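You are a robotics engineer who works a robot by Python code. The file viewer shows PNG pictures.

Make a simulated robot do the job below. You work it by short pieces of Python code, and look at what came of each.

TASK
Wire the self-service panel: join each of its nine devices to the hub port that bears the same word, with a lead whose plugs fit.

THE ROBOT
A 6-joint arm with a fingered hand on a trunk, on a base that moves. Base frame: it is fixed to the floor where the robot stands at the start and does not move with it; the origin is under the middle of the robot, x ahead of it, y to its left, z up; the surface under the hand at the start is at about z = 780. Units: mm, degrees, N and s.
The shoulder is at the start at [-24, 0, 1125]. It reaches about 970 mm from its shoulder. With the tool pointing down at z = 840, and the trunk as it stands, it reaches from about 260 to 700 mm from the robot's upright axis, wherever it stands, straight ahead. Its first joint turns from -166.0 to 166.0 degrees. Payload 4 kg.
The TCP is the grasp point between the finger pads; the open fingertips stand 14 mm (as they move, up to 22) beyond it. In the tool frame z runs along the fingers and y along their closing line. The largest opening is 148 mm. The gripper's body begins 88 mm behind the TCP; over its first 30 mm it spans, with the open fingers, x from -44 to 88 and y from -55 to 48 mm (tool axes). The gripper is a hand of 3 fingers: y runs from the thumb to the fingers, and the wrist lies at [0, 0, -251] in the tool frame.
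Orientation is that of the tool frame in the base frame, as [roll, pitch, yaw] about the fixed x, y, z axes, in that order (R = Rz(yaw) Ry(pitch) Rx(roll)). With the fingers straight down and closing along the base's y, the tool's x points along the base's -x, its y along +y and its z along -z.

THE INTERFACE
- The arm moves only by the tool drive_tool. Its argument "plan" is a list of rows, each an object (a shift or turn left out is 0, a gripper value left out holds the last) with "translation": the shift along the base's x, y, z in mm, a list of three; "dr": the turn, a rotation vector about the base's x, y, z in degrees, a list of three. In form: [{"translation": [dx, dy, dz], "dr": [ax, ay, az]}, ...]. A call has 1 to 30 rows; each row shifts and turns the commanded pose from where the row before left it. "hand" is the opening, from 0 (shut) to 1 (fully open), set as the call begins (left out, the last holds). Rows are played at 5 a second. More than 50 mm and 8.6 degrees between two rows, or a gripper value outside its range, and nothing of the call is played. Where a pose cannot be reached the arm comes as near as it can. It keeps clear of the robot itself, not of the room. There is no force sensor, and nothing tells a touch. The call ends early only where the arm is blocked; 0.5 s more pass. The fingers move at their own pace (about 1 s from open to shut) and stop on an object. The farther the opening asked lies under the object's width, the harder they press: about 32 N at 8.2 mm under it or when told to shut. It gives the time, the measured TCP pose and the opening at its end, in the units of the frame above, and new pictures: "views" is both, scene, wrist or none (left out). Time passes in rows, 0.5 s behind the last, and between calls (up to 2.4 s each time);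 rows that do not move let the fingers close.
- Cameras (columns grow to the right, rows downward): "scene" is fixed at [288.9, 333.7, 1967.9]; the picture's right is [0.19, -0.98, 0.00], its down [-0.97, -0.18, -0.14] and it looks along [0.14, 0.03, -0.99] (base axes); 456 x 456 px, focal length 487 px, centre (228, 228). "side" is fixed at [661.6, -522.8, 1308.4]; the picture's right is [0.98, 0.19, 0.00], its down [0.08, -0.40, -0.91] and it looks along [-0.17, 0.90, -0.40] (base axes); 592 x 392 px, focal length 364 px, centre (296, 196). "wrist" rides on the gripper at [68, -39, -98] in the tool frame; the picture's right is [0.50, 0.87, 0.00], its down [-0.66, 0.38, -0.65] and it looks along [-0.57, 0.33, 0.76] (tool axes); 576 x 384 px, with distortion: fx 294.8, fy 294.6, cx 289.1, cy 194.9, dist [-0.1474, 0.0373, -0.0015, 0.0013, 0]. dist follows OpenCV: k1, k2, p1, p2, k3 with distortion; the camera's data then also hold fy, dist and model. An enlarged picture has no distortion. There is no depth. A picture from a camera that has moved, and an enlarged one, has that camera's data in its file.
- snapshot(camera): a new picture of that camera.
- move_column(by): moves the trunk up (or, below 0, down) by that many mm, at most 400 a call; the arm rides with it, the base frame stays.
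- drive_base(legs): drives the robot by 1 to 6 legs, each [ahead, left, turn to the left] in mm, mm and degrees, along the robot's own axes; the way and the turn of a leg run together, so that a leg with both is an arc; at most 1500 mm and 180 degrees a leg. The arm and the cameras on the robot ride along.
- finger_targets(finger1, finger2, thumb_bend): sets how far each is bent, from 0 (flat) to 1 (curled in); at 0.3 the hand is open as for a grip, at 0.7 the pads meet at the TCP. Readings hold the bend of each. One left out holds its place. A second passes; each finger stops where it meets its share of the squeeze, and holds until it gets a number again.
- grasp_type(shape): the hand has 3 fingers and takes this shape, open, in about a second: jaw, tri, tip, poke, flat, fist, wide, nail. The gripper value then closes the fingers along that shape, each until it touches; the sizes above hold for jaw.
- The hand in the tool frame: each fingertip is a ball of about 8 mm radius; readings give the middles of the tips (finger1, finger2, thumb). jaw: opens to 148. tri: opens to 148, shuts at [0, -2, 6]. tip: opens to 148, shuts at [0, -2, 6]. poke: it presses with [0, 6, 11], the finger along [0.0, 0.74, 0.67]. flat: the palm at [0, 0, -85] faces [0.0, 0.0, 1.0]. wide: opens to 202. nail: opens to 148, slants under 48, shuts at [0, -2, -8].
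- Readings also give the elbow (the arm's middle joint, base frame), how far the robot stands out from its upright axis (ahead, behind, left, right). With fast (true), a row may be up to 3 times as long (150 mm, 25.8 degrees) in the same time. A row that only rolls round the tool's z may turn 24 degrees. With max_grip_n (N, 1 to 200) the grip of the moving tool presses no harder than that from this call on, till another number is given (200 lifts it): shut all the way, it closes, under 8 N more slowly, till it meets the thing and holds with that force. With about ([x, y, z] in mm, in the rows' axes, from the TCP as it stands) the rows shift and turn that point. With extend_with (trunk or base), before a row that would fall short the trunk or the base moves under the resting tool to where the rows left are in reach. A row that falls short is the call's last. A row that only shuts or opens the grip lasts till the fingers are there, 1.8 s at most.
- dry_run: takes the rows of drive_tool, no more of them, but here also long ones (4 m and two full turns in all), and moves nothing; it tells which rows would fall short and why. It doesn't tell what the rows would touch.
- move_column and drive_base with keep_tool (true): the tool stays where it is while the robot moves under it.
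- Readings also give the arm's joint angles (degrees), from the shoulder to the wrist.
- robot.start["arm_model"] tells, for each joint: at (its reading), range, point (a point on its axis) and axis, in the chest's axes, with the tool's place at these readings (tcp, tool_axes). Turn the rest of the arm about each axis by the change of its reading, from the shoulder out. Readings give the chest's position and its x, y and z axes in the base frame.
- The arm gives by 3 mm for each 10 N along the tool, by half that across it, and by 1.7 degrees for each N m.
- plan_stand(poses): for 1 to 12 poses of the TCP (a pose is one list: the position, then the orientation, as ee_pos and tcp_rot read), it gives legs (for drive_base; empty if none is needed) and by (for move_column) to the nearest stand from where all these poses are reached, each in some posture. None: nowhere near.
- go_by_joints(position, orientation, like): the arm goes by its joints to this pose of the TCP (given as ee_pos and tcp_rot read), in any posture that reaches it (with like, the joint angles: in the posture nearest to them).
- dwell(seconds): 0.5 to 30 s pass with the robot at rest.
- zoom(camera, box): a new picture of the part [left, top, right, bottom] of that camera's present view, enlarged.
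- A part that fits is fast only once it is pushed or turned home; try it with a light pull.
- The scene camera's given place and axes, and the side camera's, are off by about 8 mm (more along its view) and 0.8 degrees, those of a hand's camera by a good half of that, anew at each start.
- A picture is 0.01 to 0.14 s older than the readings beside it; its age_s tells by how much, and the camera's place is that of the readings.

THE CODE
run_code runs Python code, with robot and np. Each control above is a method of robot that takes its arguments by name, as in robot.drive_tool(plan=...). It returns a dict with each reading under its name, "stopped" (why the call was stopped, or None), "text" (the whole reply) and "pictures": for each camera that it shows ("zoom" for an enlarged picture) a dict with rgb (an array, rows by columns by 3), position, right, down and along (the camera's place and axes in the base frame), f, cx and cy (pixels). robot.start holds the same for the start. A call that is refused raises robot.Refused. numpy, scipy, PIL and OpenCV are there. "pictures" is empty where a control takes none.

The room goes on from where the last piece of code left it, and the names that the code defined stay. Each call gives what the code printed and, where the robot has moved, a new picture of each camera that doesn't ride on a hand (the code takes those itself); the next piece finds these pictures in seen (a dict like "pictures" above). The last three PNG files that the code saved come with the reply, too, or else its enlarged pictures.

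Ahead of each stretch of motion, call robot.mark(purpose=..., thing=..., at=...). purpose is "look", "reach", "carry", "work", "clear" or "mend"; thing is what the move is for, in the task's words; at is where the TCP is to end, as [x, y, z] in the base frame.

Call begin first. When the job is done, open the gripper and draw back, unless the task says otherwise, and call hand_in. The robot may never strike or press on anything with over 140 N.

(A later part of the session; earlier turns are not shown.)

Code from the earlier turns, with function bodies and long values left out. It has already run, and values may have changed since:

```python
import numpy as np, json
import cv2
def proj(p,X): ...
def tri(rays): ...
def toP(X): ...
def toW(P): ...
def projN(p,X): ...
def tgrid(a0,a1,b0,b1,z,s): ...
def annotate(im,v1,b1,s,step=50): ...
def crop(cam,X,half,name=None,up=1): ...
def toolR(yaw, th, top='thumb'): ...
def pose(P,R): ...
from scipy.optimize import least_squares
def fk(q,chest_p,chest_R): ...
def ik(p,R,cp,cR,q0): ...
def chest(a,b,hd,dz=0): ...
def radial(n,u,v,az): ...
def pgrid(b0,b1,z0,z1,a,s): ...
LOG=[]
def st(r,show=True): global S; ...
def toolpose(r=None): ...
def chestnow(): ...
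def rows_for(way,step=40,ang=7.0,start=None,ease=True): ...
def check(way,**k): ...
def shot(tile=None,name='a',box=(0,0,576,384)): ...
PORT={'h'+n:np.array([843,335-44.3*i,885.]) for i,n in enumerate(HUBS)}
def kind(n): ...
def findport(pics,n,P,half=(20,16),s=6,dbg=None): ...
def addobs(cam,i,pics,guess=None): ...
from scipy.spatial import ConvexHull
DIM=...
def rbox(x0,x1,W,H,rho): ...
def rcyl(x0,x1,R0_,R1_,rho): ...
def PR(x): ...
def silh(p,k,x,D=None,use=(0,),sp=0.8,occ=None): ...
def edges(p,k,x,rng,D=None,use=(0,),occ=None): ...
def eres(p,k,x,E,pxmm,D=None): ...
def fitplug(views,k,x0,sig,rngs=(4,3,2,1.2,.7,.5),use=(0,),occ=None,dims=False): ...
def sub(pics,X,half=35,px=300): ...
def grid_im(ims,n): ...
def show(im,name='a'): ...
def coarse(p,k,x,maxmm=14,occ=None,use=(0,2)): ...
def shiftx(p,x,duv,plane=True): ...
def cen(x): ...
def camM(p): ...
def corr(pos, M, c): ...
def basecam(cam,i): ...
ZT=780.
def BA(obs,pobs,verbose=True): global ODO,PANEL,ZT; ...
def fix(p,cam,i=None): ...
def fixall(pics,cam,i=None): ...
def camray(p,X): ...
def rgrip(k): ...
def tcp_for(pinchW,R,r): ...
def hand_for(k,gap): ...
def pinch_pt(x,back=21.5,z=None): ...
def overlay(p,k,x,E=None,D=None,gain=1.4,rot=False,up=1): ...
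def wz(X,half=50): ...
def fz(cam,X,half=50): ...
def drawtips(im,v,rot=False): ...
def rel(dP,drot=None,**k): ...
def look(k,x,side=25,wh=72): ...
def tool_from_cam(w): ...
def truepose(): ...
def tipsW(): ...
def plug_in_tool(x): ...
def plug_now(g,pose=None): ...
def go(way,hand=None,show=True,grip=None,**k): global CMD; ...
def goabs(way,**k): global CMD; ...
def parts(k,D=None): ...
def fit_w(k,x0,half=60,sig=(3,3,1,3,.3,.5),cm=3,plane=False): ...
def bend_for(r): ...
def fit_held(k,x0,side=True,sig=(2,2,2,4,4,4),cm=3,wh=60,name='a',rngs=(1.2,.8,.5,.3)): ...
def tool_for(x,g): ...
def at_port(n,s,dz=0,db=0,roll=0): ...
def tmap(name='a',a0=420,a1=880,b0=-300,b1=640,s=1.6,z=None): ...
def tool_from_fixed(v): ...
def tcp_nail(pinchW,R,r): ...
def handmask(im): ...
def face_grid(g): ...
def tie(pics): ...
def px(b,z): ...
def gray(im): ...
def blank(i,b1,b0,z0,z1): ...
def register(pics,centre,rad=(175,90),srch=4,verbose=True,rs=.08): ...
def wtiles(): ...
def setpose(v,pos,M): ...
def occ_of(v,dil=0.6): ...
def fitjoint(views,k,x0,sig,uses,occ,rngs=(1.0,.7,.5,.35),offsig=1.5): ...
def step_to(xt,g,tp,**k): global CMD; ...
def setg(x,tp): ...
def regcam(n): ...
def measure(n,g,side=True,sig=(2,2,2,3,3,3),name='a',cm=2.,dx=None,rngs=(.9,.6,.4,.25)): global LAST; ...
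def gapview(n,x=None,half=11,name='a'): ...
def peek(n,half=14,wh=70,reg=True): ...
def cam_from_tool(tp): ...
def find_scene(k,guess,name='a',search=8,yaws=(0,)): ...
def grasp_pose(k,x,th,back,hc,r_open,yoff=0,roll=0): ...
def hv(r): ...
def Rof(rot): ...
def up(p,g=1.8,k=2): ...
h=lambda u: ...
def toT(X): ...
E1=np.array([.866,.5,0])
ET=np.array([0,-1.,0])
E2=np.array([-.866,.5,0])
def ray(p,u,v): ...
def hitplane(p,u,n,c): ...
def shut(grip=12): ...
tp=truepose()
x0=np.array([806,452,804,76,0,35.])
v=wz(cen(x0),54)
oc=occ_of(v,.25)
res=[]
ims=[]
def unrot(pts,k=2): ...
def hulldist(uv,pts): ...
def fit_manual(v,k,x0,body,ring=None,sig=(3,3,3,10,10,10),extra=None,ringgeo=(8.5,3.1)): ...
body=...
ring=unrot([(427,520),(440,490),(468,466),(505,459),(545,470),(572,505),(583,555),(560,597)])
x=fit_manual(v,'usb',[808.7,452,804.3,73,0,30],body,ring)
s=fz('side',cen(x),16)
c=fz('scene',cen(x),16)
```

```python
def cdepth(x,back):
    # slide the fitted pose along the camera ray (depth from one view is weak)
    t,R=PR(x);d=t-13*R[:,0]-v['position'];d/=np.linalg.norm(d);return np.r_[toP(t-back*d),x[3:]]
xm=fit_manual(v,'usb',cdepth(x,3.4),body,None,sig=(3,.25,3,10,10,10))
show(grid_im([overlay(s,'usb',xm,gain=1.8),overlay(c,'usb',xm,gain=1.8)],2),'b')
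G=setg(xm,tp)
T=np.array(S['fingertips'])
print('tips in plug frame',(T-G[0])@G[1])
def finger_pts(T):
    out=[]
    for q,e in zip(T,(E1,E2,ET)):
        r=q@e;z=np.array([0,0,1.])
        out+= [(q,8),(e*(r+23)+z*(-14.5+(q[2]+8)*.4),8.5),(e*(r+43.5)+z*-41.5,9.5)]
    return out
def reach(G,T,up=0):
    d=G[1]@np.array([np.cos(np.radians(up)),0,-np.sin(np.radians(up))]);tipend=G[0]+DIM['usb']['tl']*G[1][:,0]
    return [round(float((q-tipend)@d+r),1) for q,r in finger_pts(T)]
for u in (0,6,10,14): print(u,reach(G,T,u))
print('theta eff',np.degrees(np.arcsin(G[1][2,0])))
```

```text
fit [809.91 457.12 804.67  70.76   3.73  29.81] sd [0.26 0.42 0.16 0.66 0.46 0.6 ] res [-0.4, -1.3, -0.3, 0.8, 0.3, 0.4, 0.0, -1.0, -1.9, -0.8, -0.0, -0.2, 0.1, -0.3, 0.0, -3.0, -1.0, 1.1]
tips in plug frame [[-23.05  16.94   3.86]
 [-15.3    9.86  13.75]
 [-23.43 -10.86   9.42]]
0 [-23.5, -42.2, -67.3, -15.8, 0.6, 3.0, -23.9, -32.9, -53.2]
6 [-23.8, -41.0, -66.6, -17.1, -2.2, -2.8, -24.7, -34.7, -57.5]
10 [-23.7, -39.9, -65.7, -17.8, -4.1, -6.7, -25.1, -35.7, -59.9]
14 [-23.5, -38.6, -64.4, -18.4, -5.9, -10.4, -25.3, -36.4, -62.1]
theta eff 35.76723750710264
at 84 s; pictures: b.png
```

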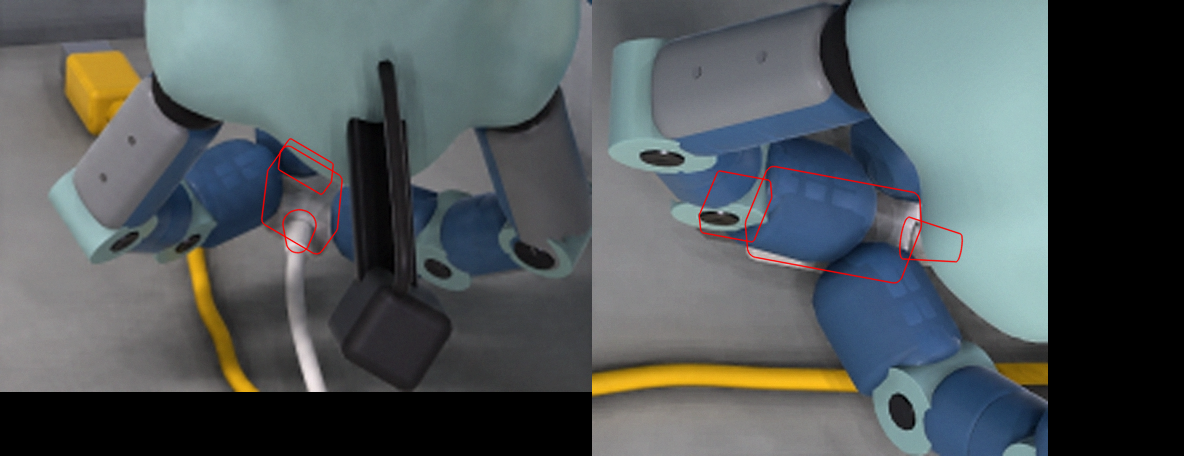

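```python
def port_pose(n,s,up=0,dz=0,db=0,roll=0,yaw=-0.15):
    # plug pose whose tip end is s in front of the port's middle, nose up by `up` degrees
    x=np.array([0,0,0,yaw,up,roll],float);t,R=PR(x);x[:3]=np.array(PORT[n])+[-s,db,dz]-toP(DIM[kind(n)]['tl']*R[:,0]);return x
Gc=setg(xm,tp)
xt=port_pose('PRINTER',16,8)
pt,Rt=tool_for(xt,Gc)
xa=np.array([785,425,850,55,5,22.]);xb=np.array([775,340,945,20,7,8.])
way=[tool_for(xa,Gc),tool_for(xb,Gc),(pt,Rt)]
np.set_printoptions(precision=1);print(check(way,step=25,ang=4));np.set_printoptions(precision=2)
print(toP(Rt[:,2]))
```

```text
[[  -9.5   36.4   62.7   41.6   58.  -149.3    0.   799.9  438.9  811.3  763.4  282.1 1003.8]
 [  -9.8   31.7   69.9   42.3   52.3 -149.3    0.   792.1  433.1  821.5  740.2  280.8 1014.1]
 [ -10.2   27.6   76.    42.9   47.  -148.8    0.   785.   427.1  831.6  718.1  280.3 1023.9]
 [ -10.6   23.9   81.1   43.3   42.1 -147.8    0.   779.1  420.6  841.6  697.7  280.2 1033. ]
 [ -11.    20.8   85.2   43.1   37.5 -146.2    0.   775.2  413.5  851.6  679.7  280.4 1041.7]
 [ -11.6   18.1   88.    40.5   33.7 -141.9    0.   772.5  405.8  861.5  665.1  282.6 1052.1]
 [ -12.3   15.7   90.4   36.9   30.2 -136.4    0.   769.9  397.7  871.4  651.4  285.3 1062. ]
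 [ -13.1   13.4   92.4   31.8   27.  -129.6    0.   767.6  389.4  881.3  638.7  288.4 1071.6]
 [ -13.9   11.4   94.1   24.9   24.2 -120.9    0.   765.5  381.   891.2  627.   292.1 1080.7]
 [ -14.8    9.6   95.5   15.9   22.  -110.2    0.   763.8  372.6  900.9  616.4  296.4 1089.3]
 [ -15.8    8.1   96.5    4.9   20.7  -97.5    0.   762.3  364.4  910.6  607.1  301.3 1097.5]
 [ -16.9    6.8   97.2   -7.3   20.4  -83.5    0.   761.3  356.4  920.2  598.9  306.9 1105.1]
 [ -18.     5.8   97.5  -19.5   21.3  -69.7    0.   760.6  348.8  929.5  592.1  313.4 1112.2]
 [ -19.3    5.1   97.6  -30.3   23.2  -57.2    0.   760.3  341.7  938.7  586.7  320.6 1118.8]
 [ -20.6    4.7   97.   -38.8   26.2  -47.2    0.   760.7  335.1  947.7  583.4  328.9 1125.3]
 [ -21.7    5.1   95.3  -44.1   30.4  -40.7    0.   763.5  328.1  956.5  585.1  337.7 1132.8]
 [ -22.5    6.    92.9  -47.6   34.7  -36.2    0.   769.2  320.4  965.   590.7  345.7 1139.6]
 [ -23.1    7.4   89.8  -50.1   39.1  -33.     0.   777.   312.3  973.4  599.4  353.4 1145.9]
 [ -23.5    9.3   86.1  -51.9   43.6  -30.8    0.   786.3  304.1  981.6  610.6  360.7 1151.7]
 [ -23.8   11.4   82.   -53.2   48.   -29.2    0.   796.3  296.   989.7  623.6  368.  1157. ]
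 [ -23.8   12.4   80.2  -53.7   49.8  -28.7    0.   800.4  292.9  992.9  629.1  370.9 1158.9]]
[ 0.68 -0.31 -0.66]
at 84 s; pictures: none, as the robot has not moved
```

```python
go(way,step=22,ang=4)
print(S['fingertips'])
pos,M,tp=regcam('PRINTER')
x0=plug_now(Gc,tp);print(x0)
v=setpose(wz(cen(x0),54),pos,M)
s=fz('side',cen(x0)+toW([10,0,0]),16);c=fz('scene',cen(x0)+toW([10,0,0]),16)
show(overlay(v,'usb',x0,rot=True,gain=2,up=2))
show(grid_im([overlay(s,'usb',x0,gain=1.8),overlay(c,'usb',x0,gain=1.6)],2),'b')
```

```text
t 88.8 P [800.46 293.2  991.36] q [-23.9, 12.4, 0.0, 79.9, -53.5, 49.9, -28.9] bend [0.75, 0.78, 0.6] err [0.06, 0.32, -1.52] [0.15, 0.0, 0.08]
[[6.0, 10.8, -11.5], [-3.1, 0.7, -15.2], [0.4, -14.5, -6.8]]
register 86 shift [0.08, -0.73, 1.02] rot [-0.18, 0.1, -0.07] res 0.046 out 4
[815.27 290.59 992.88   0.1    8.1    0.1 ]
at 89 s; pictures: scene, side, a.png, b.png
```

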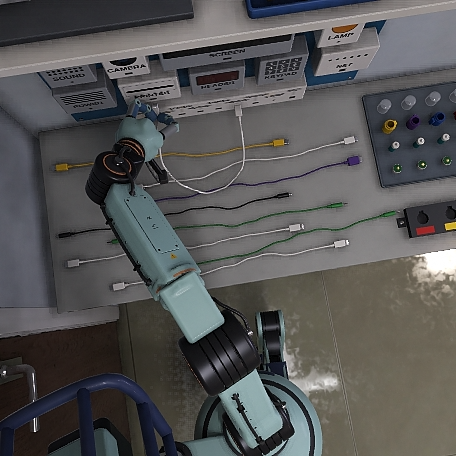

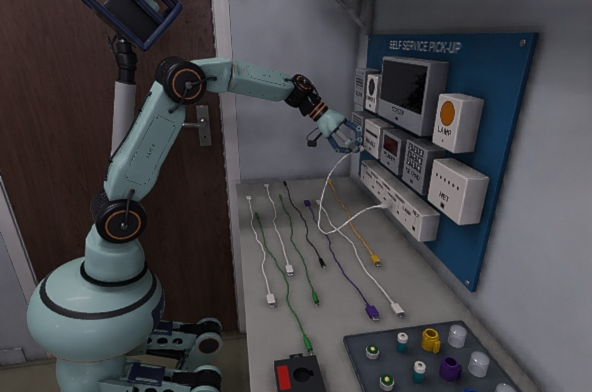

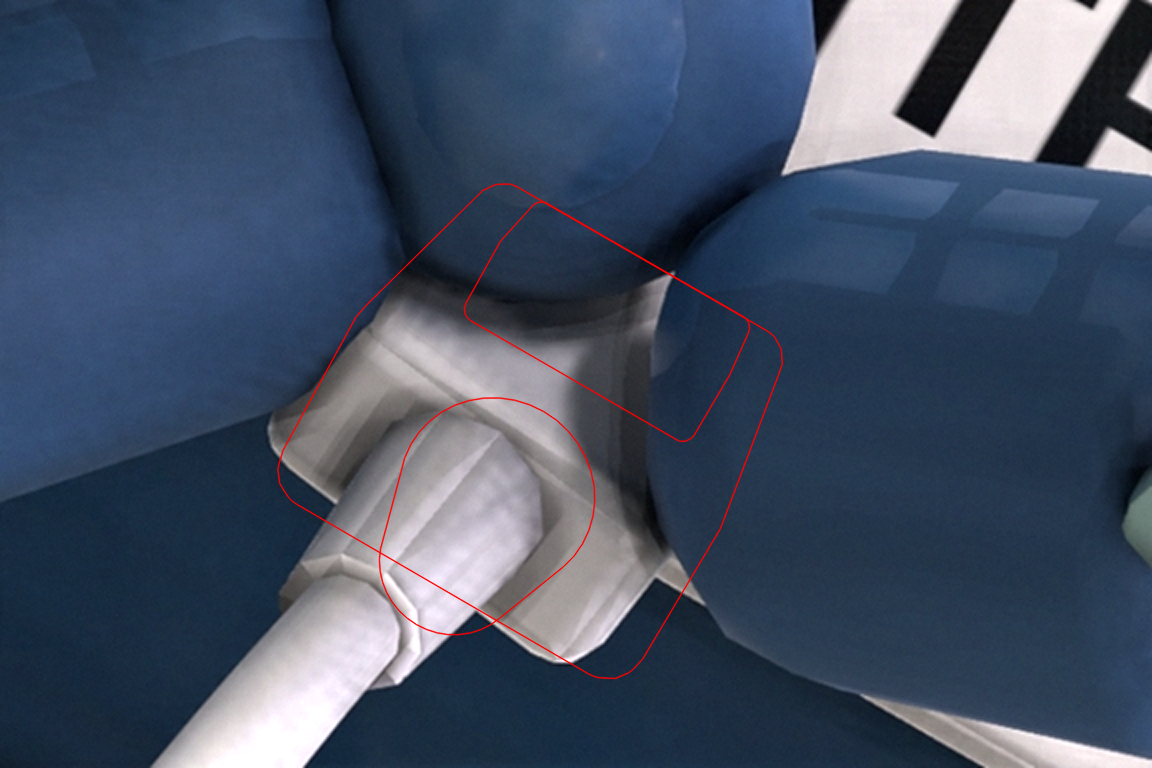

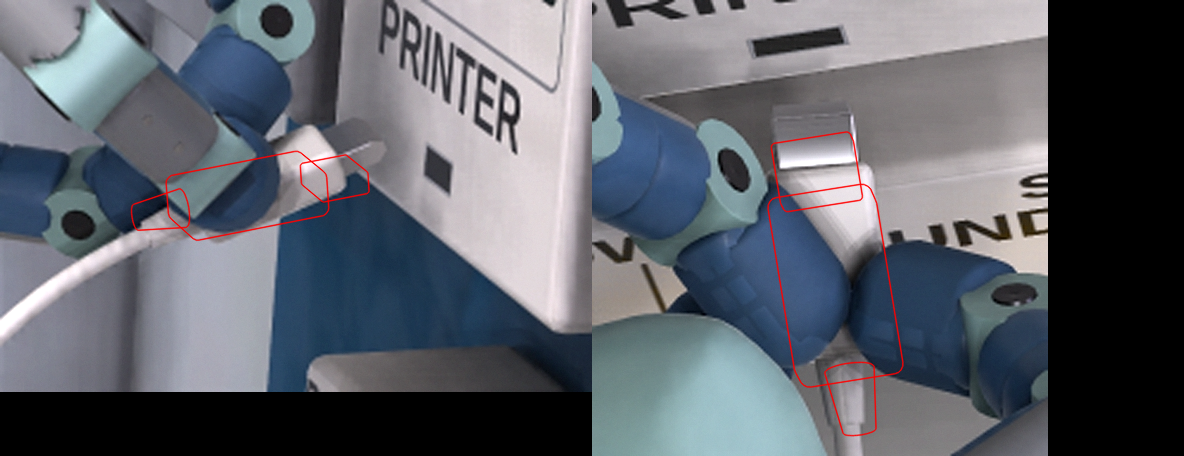

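```python
x1=x0.copy();x1[4]=23;t,R=PR(x0);piv=t-23*R[:,0]+4.5*R[:,2];t1,R1=PR(x1);x1[:3]=toP(piv+24.5*R1[:,0]-4.5*R1[:,2])
s=fz('side',toW(x1[:3]),11);c=fz('scene',toW(x1[:3]),11)
x2,EE,D=fitplug([s,c],'usb',x1,[3,3,3,5,5,5],rngs=(2,1.5,1,.7,.5),use=(0,1),occ=[occ_of(s),occ_of(c)])
print(x1,x2,[len(e[0]) for e in EE])
show(grid_im([overlay(s,'usb',x2,EE[0][0],gain=1.8,up=1.2),overlay(c,'usb',x2,EE[1][0],gain=1.5,up=1.2)],2),'b')
show(overlay(v,'usb',x2,rot=True,gain=2,up=2))
```

```text
[816.18 290.59 999.53   0.1   23.     0.1 ] [ 815.47  289.93 1000.74   -5.73   25.75   -4.29] [35, 47]
at 89 s; pictures: b.png, a.png
```

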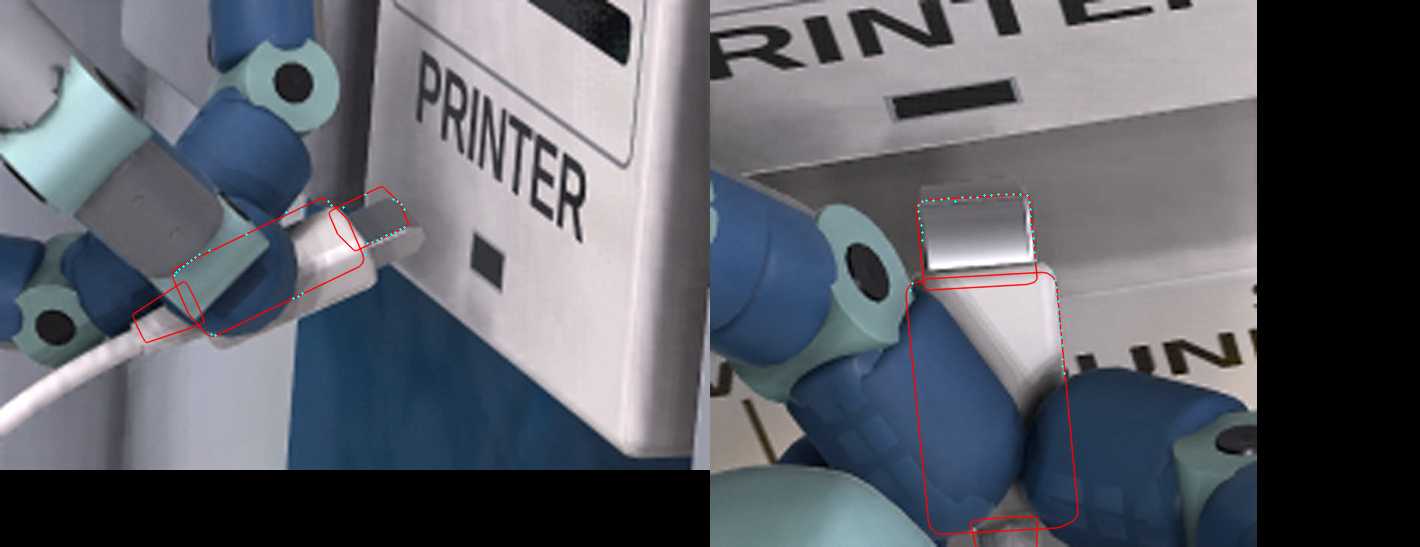

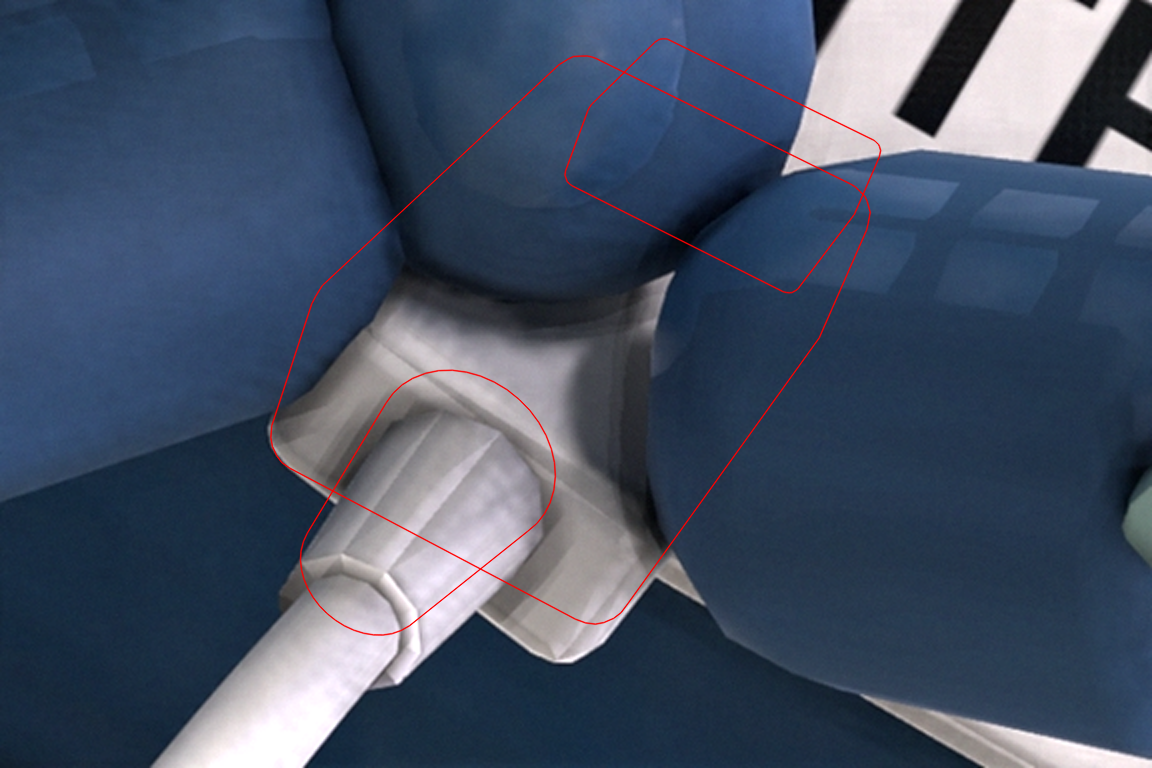

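```python
def cropshow(p,centre,half,k,gain=1.8,name='a',x=None,kk='usb'):
    u=proj(p,centre);x0_,y0_=int(u[0]-half[0]),int(u[1]-half[1]);H,W=p['rgb'].shape[:2]
    x0_=int(np.clip(x0_,0,W-2*half[0]));y0_=int(np.clip(y0_,0,H-2*half[1]))
    q={**{a:b for a,b in p.items() if a!='sm'},'rgb':cv2.resize(np.asarray(p['rgb'])[y0_:y0_+2*half[1],x0_:x0_+2*half[0]],None,fx=k,fy=k,interpolation=cv2.INTER_CUBIC),'f':p['f']*k,'cx':(p['cx']-x0_+.5)*k-.5,'cy':(p['cy']-y0_+.5)*k-.5}
    if 'fy' in q: q['fy']=p['fy']*k
    im=overlay(q,kk,x,gain=gain) if x is not None else np.clip(q['rgb']*float(gain),0,255).astype(np.uint8)
    if name: show(im,name)
    return q
S4=cropshow(s,toW(x2[:3])-toW([5,0,3]),(170,110),3,1.8,'a');C4=cropshow(c,toW(x2[:3]),(130,150),3,1.45,'b')
```

```text
at 89 s; pictures: a.png, b.png
```

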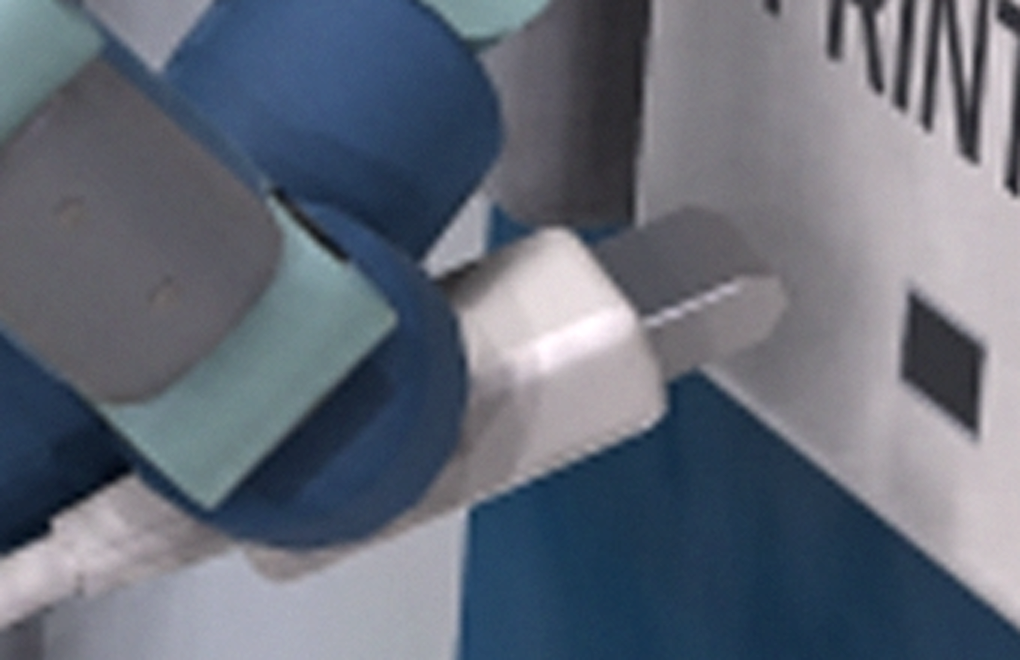

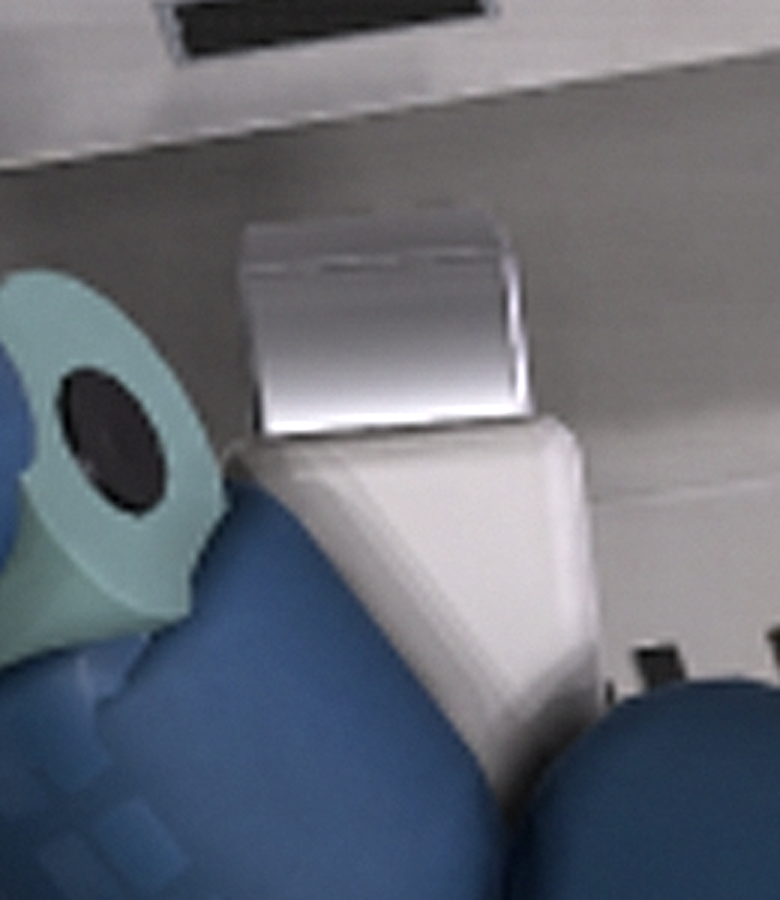

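```python
_parts_old=parts
def parts(k,D=None):
    D=D or DIM[k];pp=_parts_old(k,D)
    if k in('usb','hdmi'): pp[1]=np.vstack([rbox(-1,D['tl']-1.6,D['tw'],D['th'],.4),rbox(-1,D['tl'],D['tw']-1.0,D['th']-2.2,.2)])
    return pp
def fitm(obs,k,x0,sig=(3,3,3,10,10,10),free_shift=None):
    """obs: (view,part,points,sigma mm). views listed in free_shift get a small offset of their own"""
    x0=np.array(x0,float);pp=parts(k);fs=free_shift or []
    def f(y):
        r=[]
        for v,j,pts,sg in obs:
            t,R=PR(y[:6])
            for i,(vv,_) in enumerate(fs):
                if vv is v: t=t+np.array(v['right'])*y[6+2*i]+np.array(v['down'])*y[7+2*i]
            pm=v['f']/((t-v['position'])@v['along']);r.append(hulldist(projN(v,pp[j]@R.T+t),np.array(pts,float))/pm/sg)
        return np.r_[np.concatenate(r),(y[:6]-x0)/sig,[y[6+i]/fs[i//2][1] for i in range(2*len(fs))]]
    s=least_squares(f,np.r_[x0,np.zeros(2*len(fs))],loss='soft_l1');J=s.jac;sd=np.sqrt(np.diag(np.linalg.inv(J.T@J)))
    print('fit',s.x,'sd',sd[:6],'\n res',np.round(s.fun[:-len(s.x)],1).tolist());return s.x[:6]
obs=[(S4,0,[(460,278),(500,252),(540,229),(590,260),(625,303),(650,355),(664,400),(620,438),(540,474),(460,510),(380,545),(300,576),(250,562)],.25),
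(S4,1,[(620,238),(685,208),(720,216),(770,272),(787,300),(765,335),(720,356),(675,377)],.3),
(C4,0,[(300,437),(420,428),(540,419),(583,460),(592,560),(600,640),(228,455)],.25),
(C4,1,[(245,290),(256,400),(521,280),(530,390),(260,226),(370,215),(480,207)],.3),
(v,0,unrot([(268,432),(282,462),(310,483),(335,502),(490,618),(530,648),(562,662),(600,648),(630,612),(655,580)]),.12)]
x=fitm(obs,'usb',x2,free_shift=[(S4,.5),(C4,.5)])
show(grid_im([overlay(S4,'usb',x,gain=1.8,up=.7),overlay(C4,'usb',x,gain=1.45,up=.6)],2),'b')
show(overlay(v,'usb',x,rot=True,gain=2))
G=setg(x,tp);T=np.array(S['fingertips']);print((T-G[0])@G[1]);print(reach(G,T,x[4]))
t,R=PR(x);print('tip end - port',toP(t+8.5*R[:,0])-PORT['PRINTER'])
```

```text
fit [817.44 289.55 998.44  -5.09  23.17   6.58   0.12   0.06  -0.21  -0.21] sd [0.44 0.3  0.25 0.77 0.62 0.6 ] 
 res [-2.9, -0.9, 0.4, -1.1, -0.7, -0.1, -0.4, -0.7, -0.4, -0.1, -0.0, -0.9, 1.2, 0.1, 0.8, 0.8, 1.7, 2.7, 1.0, 0.2, 0.5, -0.9, -0.8, -0.7, 0.2, 0.1, 0.0, -0.2, 0.2, 0.3, 0.0, -0.3, 1.4, 1.9, 2.0, 1.2, 0.0, -0.1, -0.0, 0.3, 0.4, -1.3, -0.3, 0.7, 1.0]
[[-26.71  15.9    5.01]
 [-21.07   7.93  15.17]
 [-22.78  -9.32  11.5 ]]
[-26.3, -43.1, -69.6, -25.2, -10.1, -11.4, -25.3, -35.0, -58.0]
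tip end - port [-14.29  -1.65   7.48]
at 89 s; pictures: b.png, a.png
```

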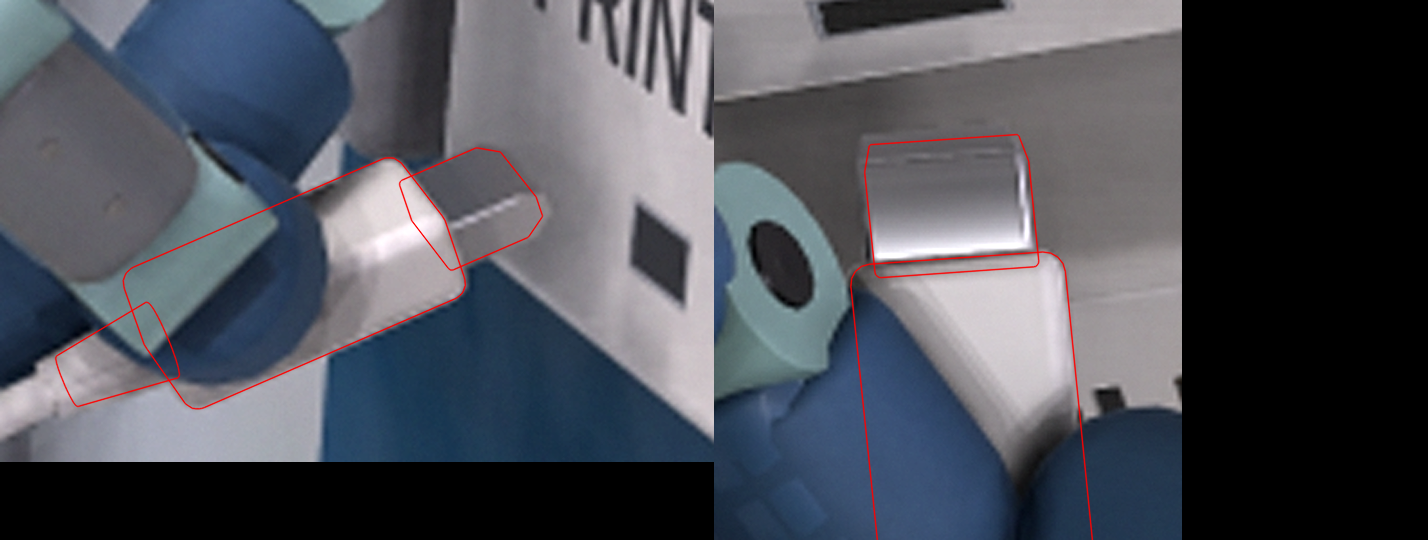

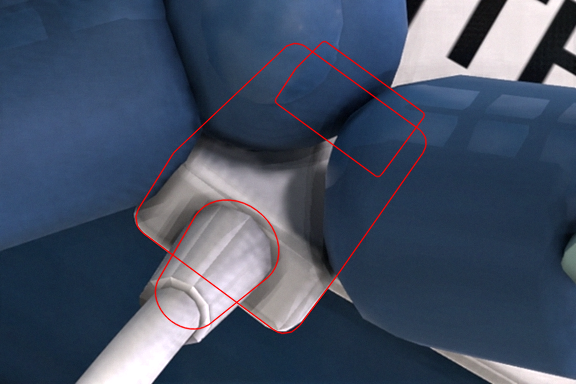

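```python
DIM['usb']['tl']=9.0
xt=port_pose('PRINTER',2.5,18,dz=-0.8,roll=2)
print(reach(G,T,18))
robot.mark(purpose='work',thing='white lead plug into the PRINTER device port',at=[float(a) for a in tool_for(port_pose('PRINTER',-5,10),G)[0]])
step_to(xt,G,tp,step=5,ang=3);print(S['fingertips'])
def views3(n,x,kk=None,reg=True,G_=None,g=(1.8,1.45,2)):
    global V,S4,C4,tp
    kk=kk or kind(n)
    if reg:
        pos,M,tp=regcam(n)
    if G_ is not None: x=plug_now(G_,tp)
    V=setpose(wz(cen(x),54),pos,M) if reg else wz(cen(x),54)
    t,R=PR(x);ctr=t-2*R[:,0]
    S4=cropshow(fz('side',ctr,12),ctr,(200,130),2,name=None);C4=cropshow(fz('scene',ctr,12),ctr,(130,150),2,name=None)
    a=overlay(S4,kk,x,gain=g[0]);b=overlay(C4,kk,x,gain=g[1])
    im=np.zeros((600,1320,3),np.uint8);im[:520,:800]=a;im[:,800:]=b;show(im,'b');show(overlay(V,kk,x,rot=True,gain=g[2]),'a')
    print('assumed',x,'tip-port',toP(t+DIM[kk]['tl']*R[:,0])-PORT[n]);return x
x=views3('PRINTER',None,G_=G)
```

```text
[-27.5, -45.6, -71.9, -25.3, -9.1, -8.1, -25.8, -34.5, -55.4]
t 89.9 P [810.14 293.19 986.84] q [-23.3, 15.9, 0.0, 73.6, -48.5, 54.0, -40.6] bend [0.75, 0.78, 0.6] err [-0.8, 0.7, 0.51] [-0.14, 0.18, -0.51]
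[[6.0, 10.8, -11.5], [-3.1, 0.7, -15.2], [0.4, -14.5, -6.8]]
register 78 shift [0.32, -1.93, -0.33] rot [-0.18, 0.03, 0.07] res 0.043 out 1
assumed [828.02 289.46 991.17  -0.54  17.94   1.96] tip-port [-2.93 -1.13 -0.36]
at 90 s; pictures: scene, side, b.png, a.png
```

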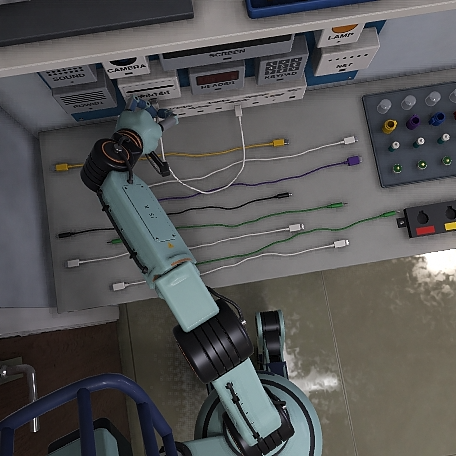

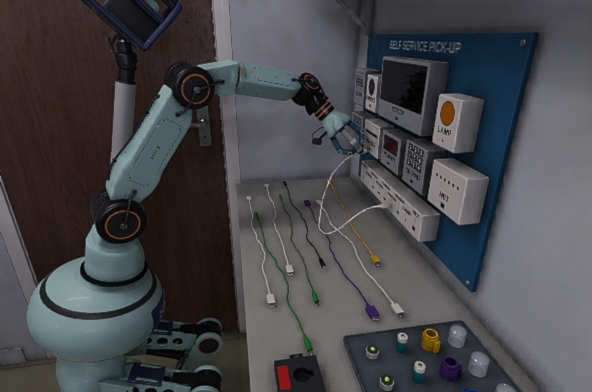

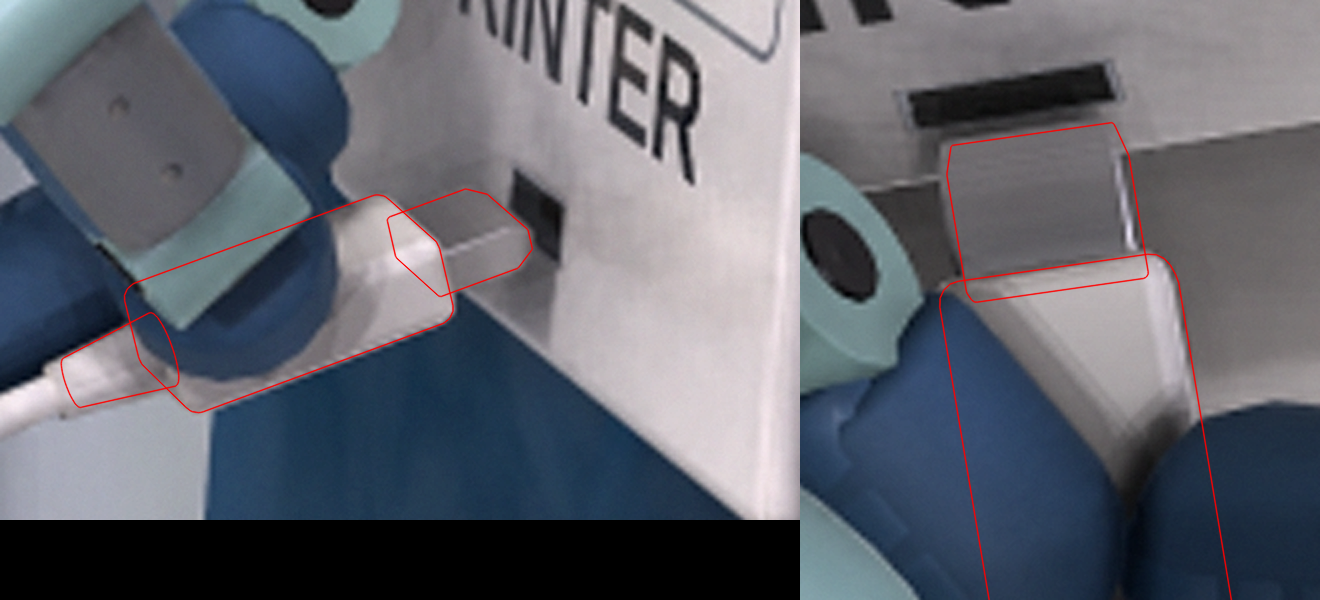

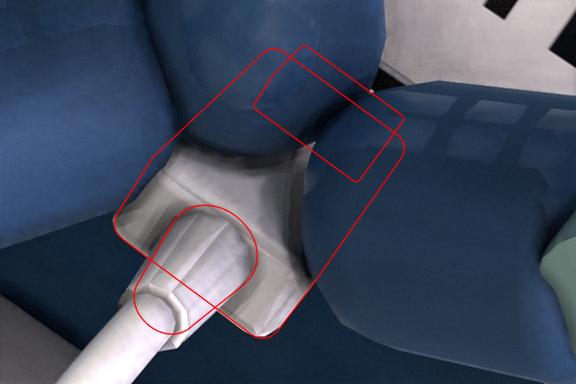

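```python
CMD=tp
pB,RB=tool_for(port_pose('PRINTER',0.3,18,dz=-0.3,db=-0.3,roll=2),G)
pC,RC=tool_for(port_pose('PRINTER',-2.0,18,dz=0.4,db=-0.3,roll=2),G)
go([(pB,RB),(pC,RC),(pC+toW([0.8,0,4.5]),RC)],step=2,ang=2);print(S['fingertips'])
x=views3('PRINTER',port_pose('PRINTER',-3,10,dz=0.3,db=-0.3,roll=1))
print('rigid',plug_now(G,tp),'tcp-cmd',toP(tp[0]-CMD[0]))
```

```text
t 91.5 P [813.91 293.5  991.69] q [-23.1, 16.5, 0.0, 71.6, -47.5, 54.5, -42.3] bend [0.75, 0.78, 0.6] err [-2.33, 1.3, -0.34] [-0.15, 0.3, -0.13]
[[5.0, 11.0, -11.7], [-3.1, 0.7, -15.2], [0.4, -14.5, -6.8]]
register 60 shift [1.0, -1.25, 0.1] rot [-0.19, 0.07, -0.0] res 0.043 out 3
assumed [833.65 290.23 993.04  -0.15  10.     1.  ] tip-port [ 3.  -0.3  0.3]
rigid [832.47 290.66 996.38  -0.09  17.81   1.89] tcp-cmd [-1.3   0.41  0.01]
at 91 s; pictures: scene, side, b.png, a.png
```

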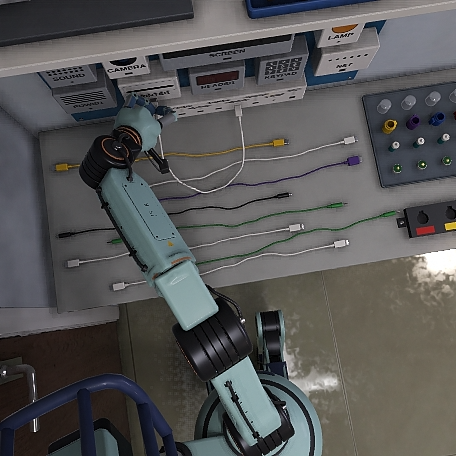

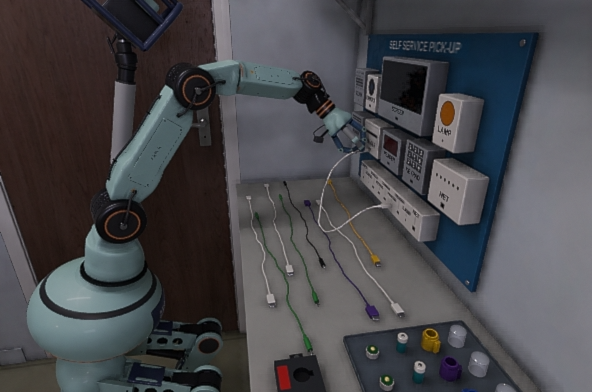

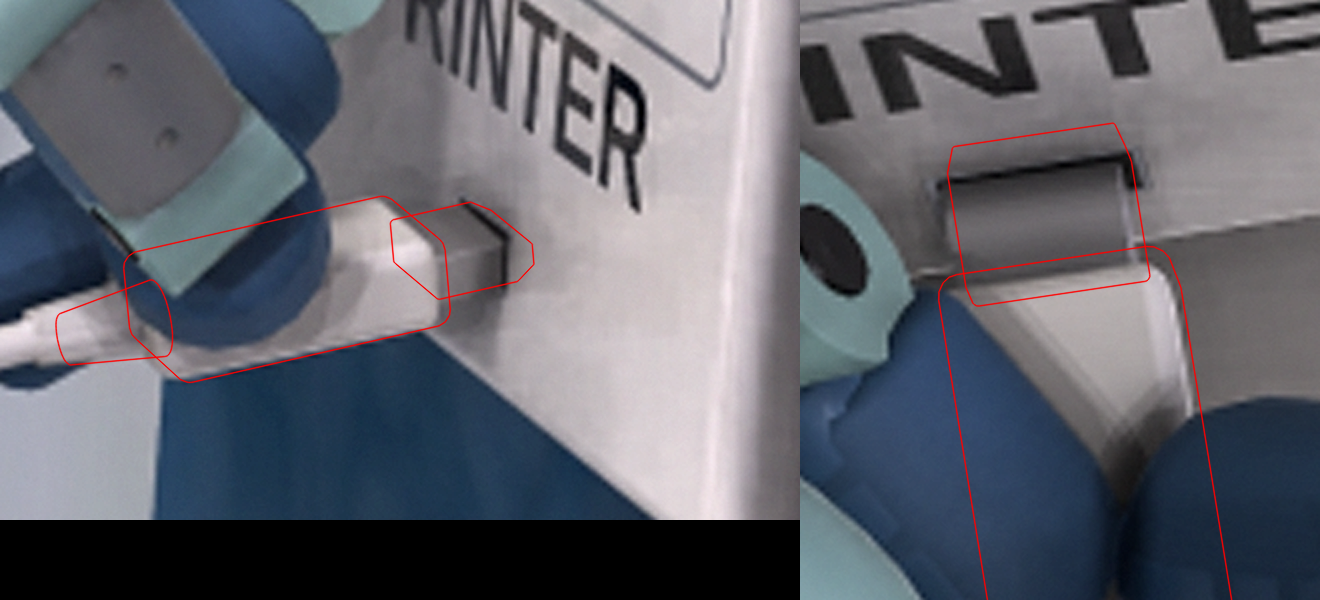

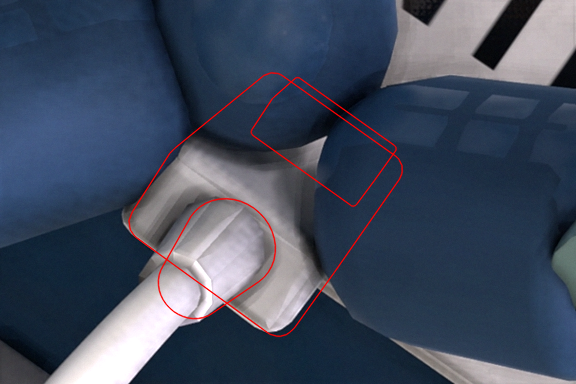

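```python
rel([4.5,-0.3,4.6],step=1.6);print(S['fingertips'])
x=views3('PRINTER',port_pose('PRINTER',-5,1.5,dz=0.1,db=0,roll=0))
print('rigid',plug_now(G,tp),'tcp-cmd',toP(tp[0]-CMD[0]))
```

```text
t 93.2 P [819.24 293.92 998.81] q [-22.9, 16.9, 0.0, 70.2, -47.1, 54.7, -43.3] bend [0.75, 0.78, 0.62] err [-1.5, 2.03, 2.18] [-0.1, -0.18, 0.12]
[[5.9, 9.0, -10.8], [-2.6, 1.0, -13.7], [-0.7, -10.9, -8.0]]
register 50 shift [0.36, -1.75, -1.02] rot [-0.18, 0.09, 0.02] res 0.036 out 0
assumed [835.52 290.53 994.17  -0.15   1.5    0.  ] tip-port [ 5.  -0.   0.1]
rigid [ 837.25  290.76 1002.59    0.14   18.28    1.97] tcp-cmd [-0.99  0.74  1.48]
at 94 s; pictures: scene, side, b.png, a.png
```

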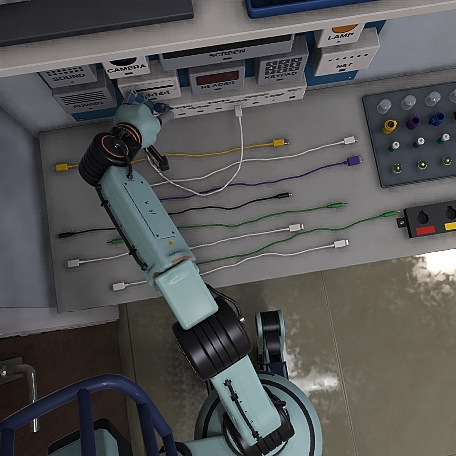

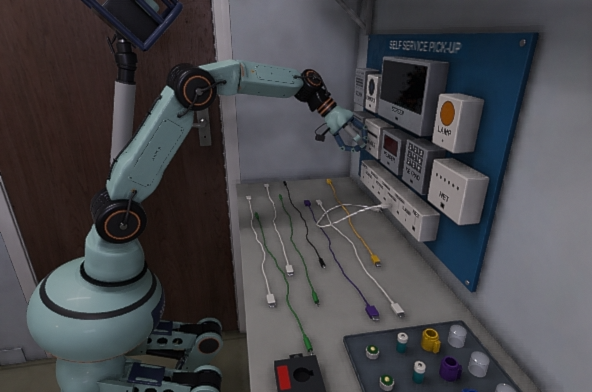

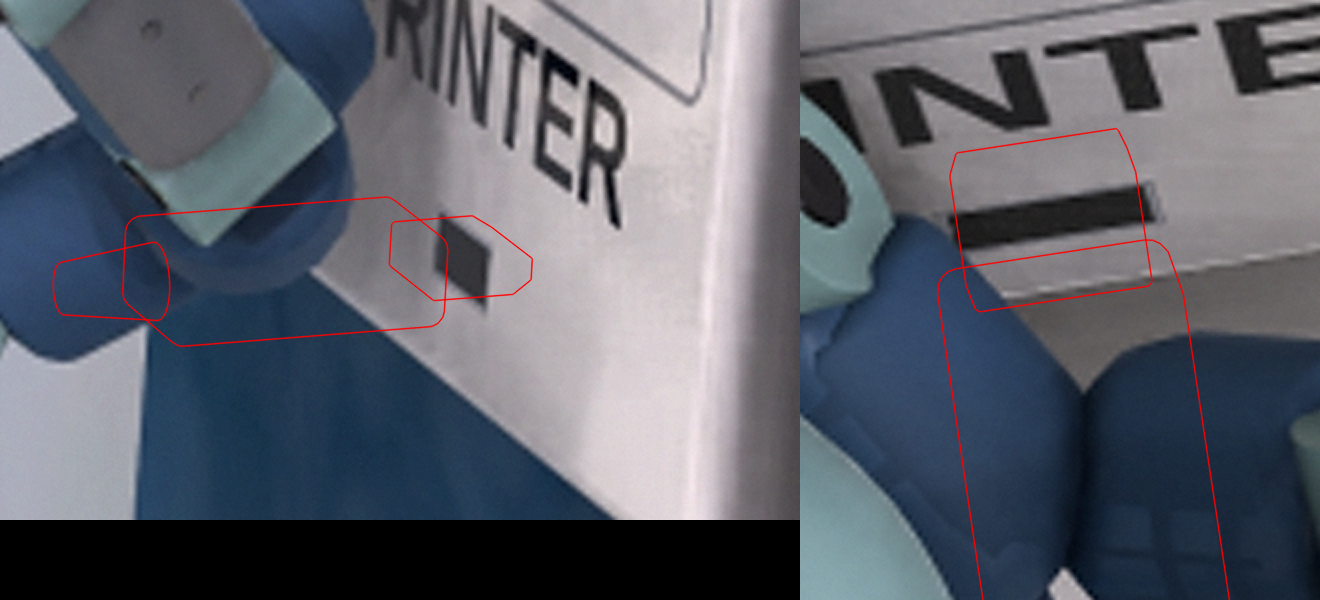

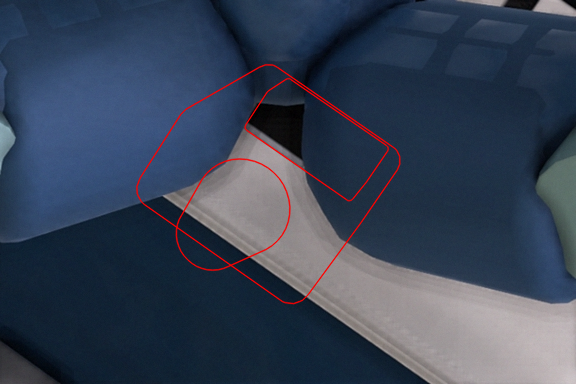

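```python
for l in LOG[-9:]: print(l['time_s'],l['fingertips'],l['bend'],l['opening'])
s=fz('side',toW([760,250,800]),48);show(up(s,1.7),'a')
c=fz('scene',toW([770,250,790]),50);show(up(c,1.4),'b')
```

```text
79.7 [[10.8, 5.6, -8.5], [-4.7, 2.8, -7.9], [0.0, -9.5, -6.5]] [0.72, 0.75, 0.63] 1.7
81.4 [[17.2, 10.7, -9.3], [-18.0, 10.9, -8.0], [0.1, -21.3, -9.0]] [0.68, 0.68, 0.56] 25.7
82.1 [[11.7, 11.4, -11.6], [-8.0, 5.6, -15.1], [0.1, -16.1, -9.4]] [0.72, 0.76, 0.58] 20.5
82.9 [[6.6, 12.5, -12.6], [-6.5, 4.7, -14.4], [-0.2, -16.3, -8.9]] [0.74, 0.77, 0.59] 15.6
84.3 [[6.4, 11.3, -11.0], [-6.4, 4.7, -11.7], [0.9, -16.2, -6.8]] [0.74, 0.75, 0.59] 12.4
88.8 [[6.0, 10.8, -11.5], [-3.1, 0.7, -15.2], [0.4, -14.5, -6.8]] [0.75, 0.78, 0.6] 8.1
89.9 [[6.0, 10.8, -11.5], [-3.1, 0.7, -15.2], [0.4, -14.5, -6.8]] [0.75, 0.78, 0.6] 8.1
91.5 [[5.0, 11.0, -11.7], [-3.1, 0.7, -15.2], [0.4, -14.5, -6.8]] [0.75, 0.78, 0.6] 8.1
93.2 [[5.9, 9.0, -10.8], [-2.6, 1.0, -13.7], [-0.7, -10.9, -8.0]] [0.75, 0.78, 0.62] 5.5
at 94 s; pictures: a.png, b.png
```

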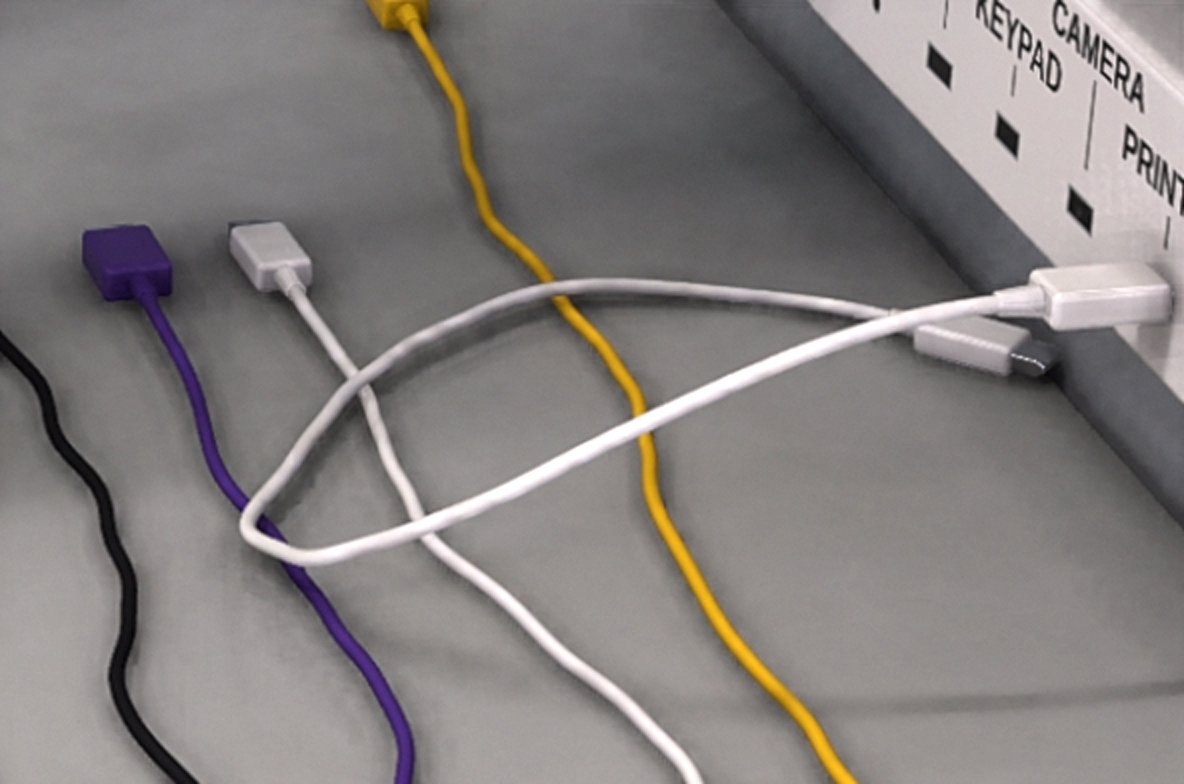

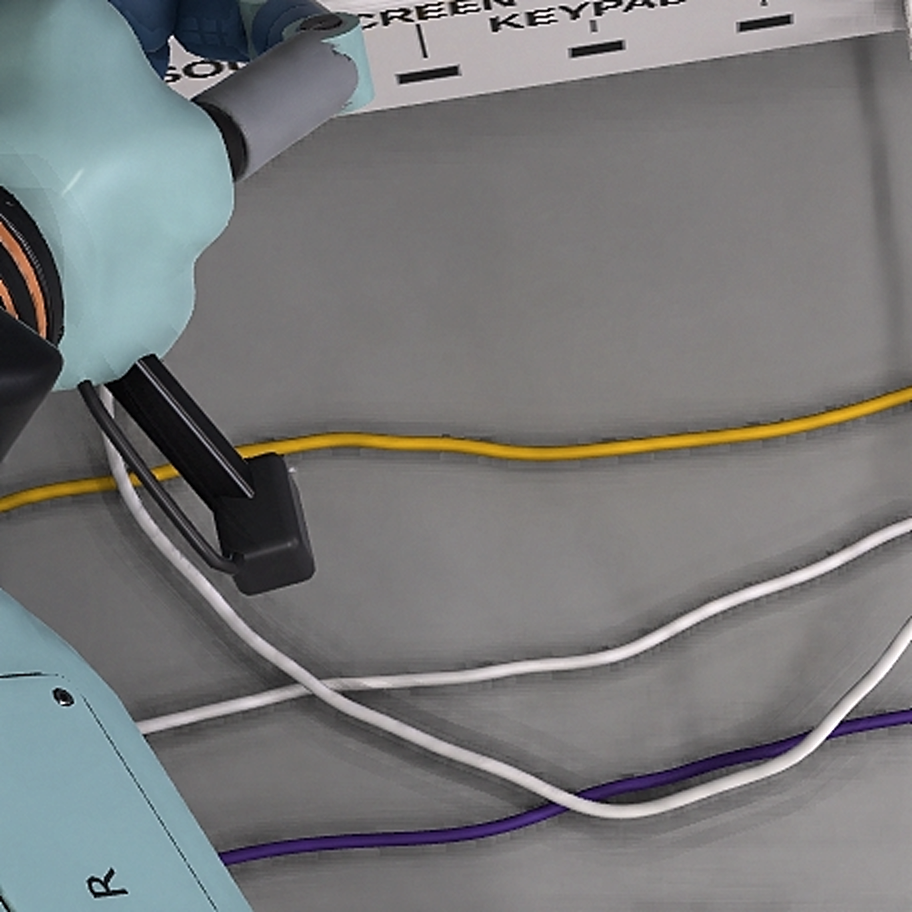

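```python
def onz(p,u,z): 
    o,d=ray(p,*u);return toP(o+d*((z-o[2])/d[2]))
hf=lambda u:(np.array(u,float)+.5)/2-.5
for nm,u,z in (('tip',(1045,358),4.5),('front',(1015,352),4.5),('rear',(920,332),4.5),('c1',(800,302),3),('c2',(700,291),4),('c3',(620,286),6),('x yellow',(553,290),6.7),('c4',(450,325),7),('x L3',(360,380),6.7)):
    print(nm,onz(s,hf(u),ZT+z))
for nm,u,z in (('c',(110,420),6.7),('x yellow',(125,480),6.7),('c',(175,560),7),('c',(240,635),7),('x L3',(325,690),6.7),('apex',(620,810),7),('c',(820,735),12)):
    print('scene',nm,onz(c,hf(u),ZT+z))
# triangulate the cable between the crossings: height at which both cameras agree
s2=fz('side',toW(onz(s,hf((975,345)),ZT+4.5)),11);show(up(s2,2.3),'a')
```

```text
tip [894.98 280.96 783.77]
front [888.51 285.83 783.77]
rear [868.01 302.03 783.77]
c1 [843.76 328.82 782.27]
c2 [818.28 338.44 783.27]
c3 [796.18 341.38 785.27]
x yellow [776.83 340.72 785.97]
c4 [742.89 323.67 786.27]
x L3 [710.79 296.15 785.97]
scene c [796.66 344.46 785.97]
scene x yellow [778.78 342.73 785.97]
scene c [753.62 332.18 786.27]
scene c [729.43 317.42 786.27]
scene x L3 [710.17 296.49 785.97]
scene apex [663.24 221.27 786.27]
scene c [673.95 163.67 791.27]
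at 94 s; pictures: a.png
```

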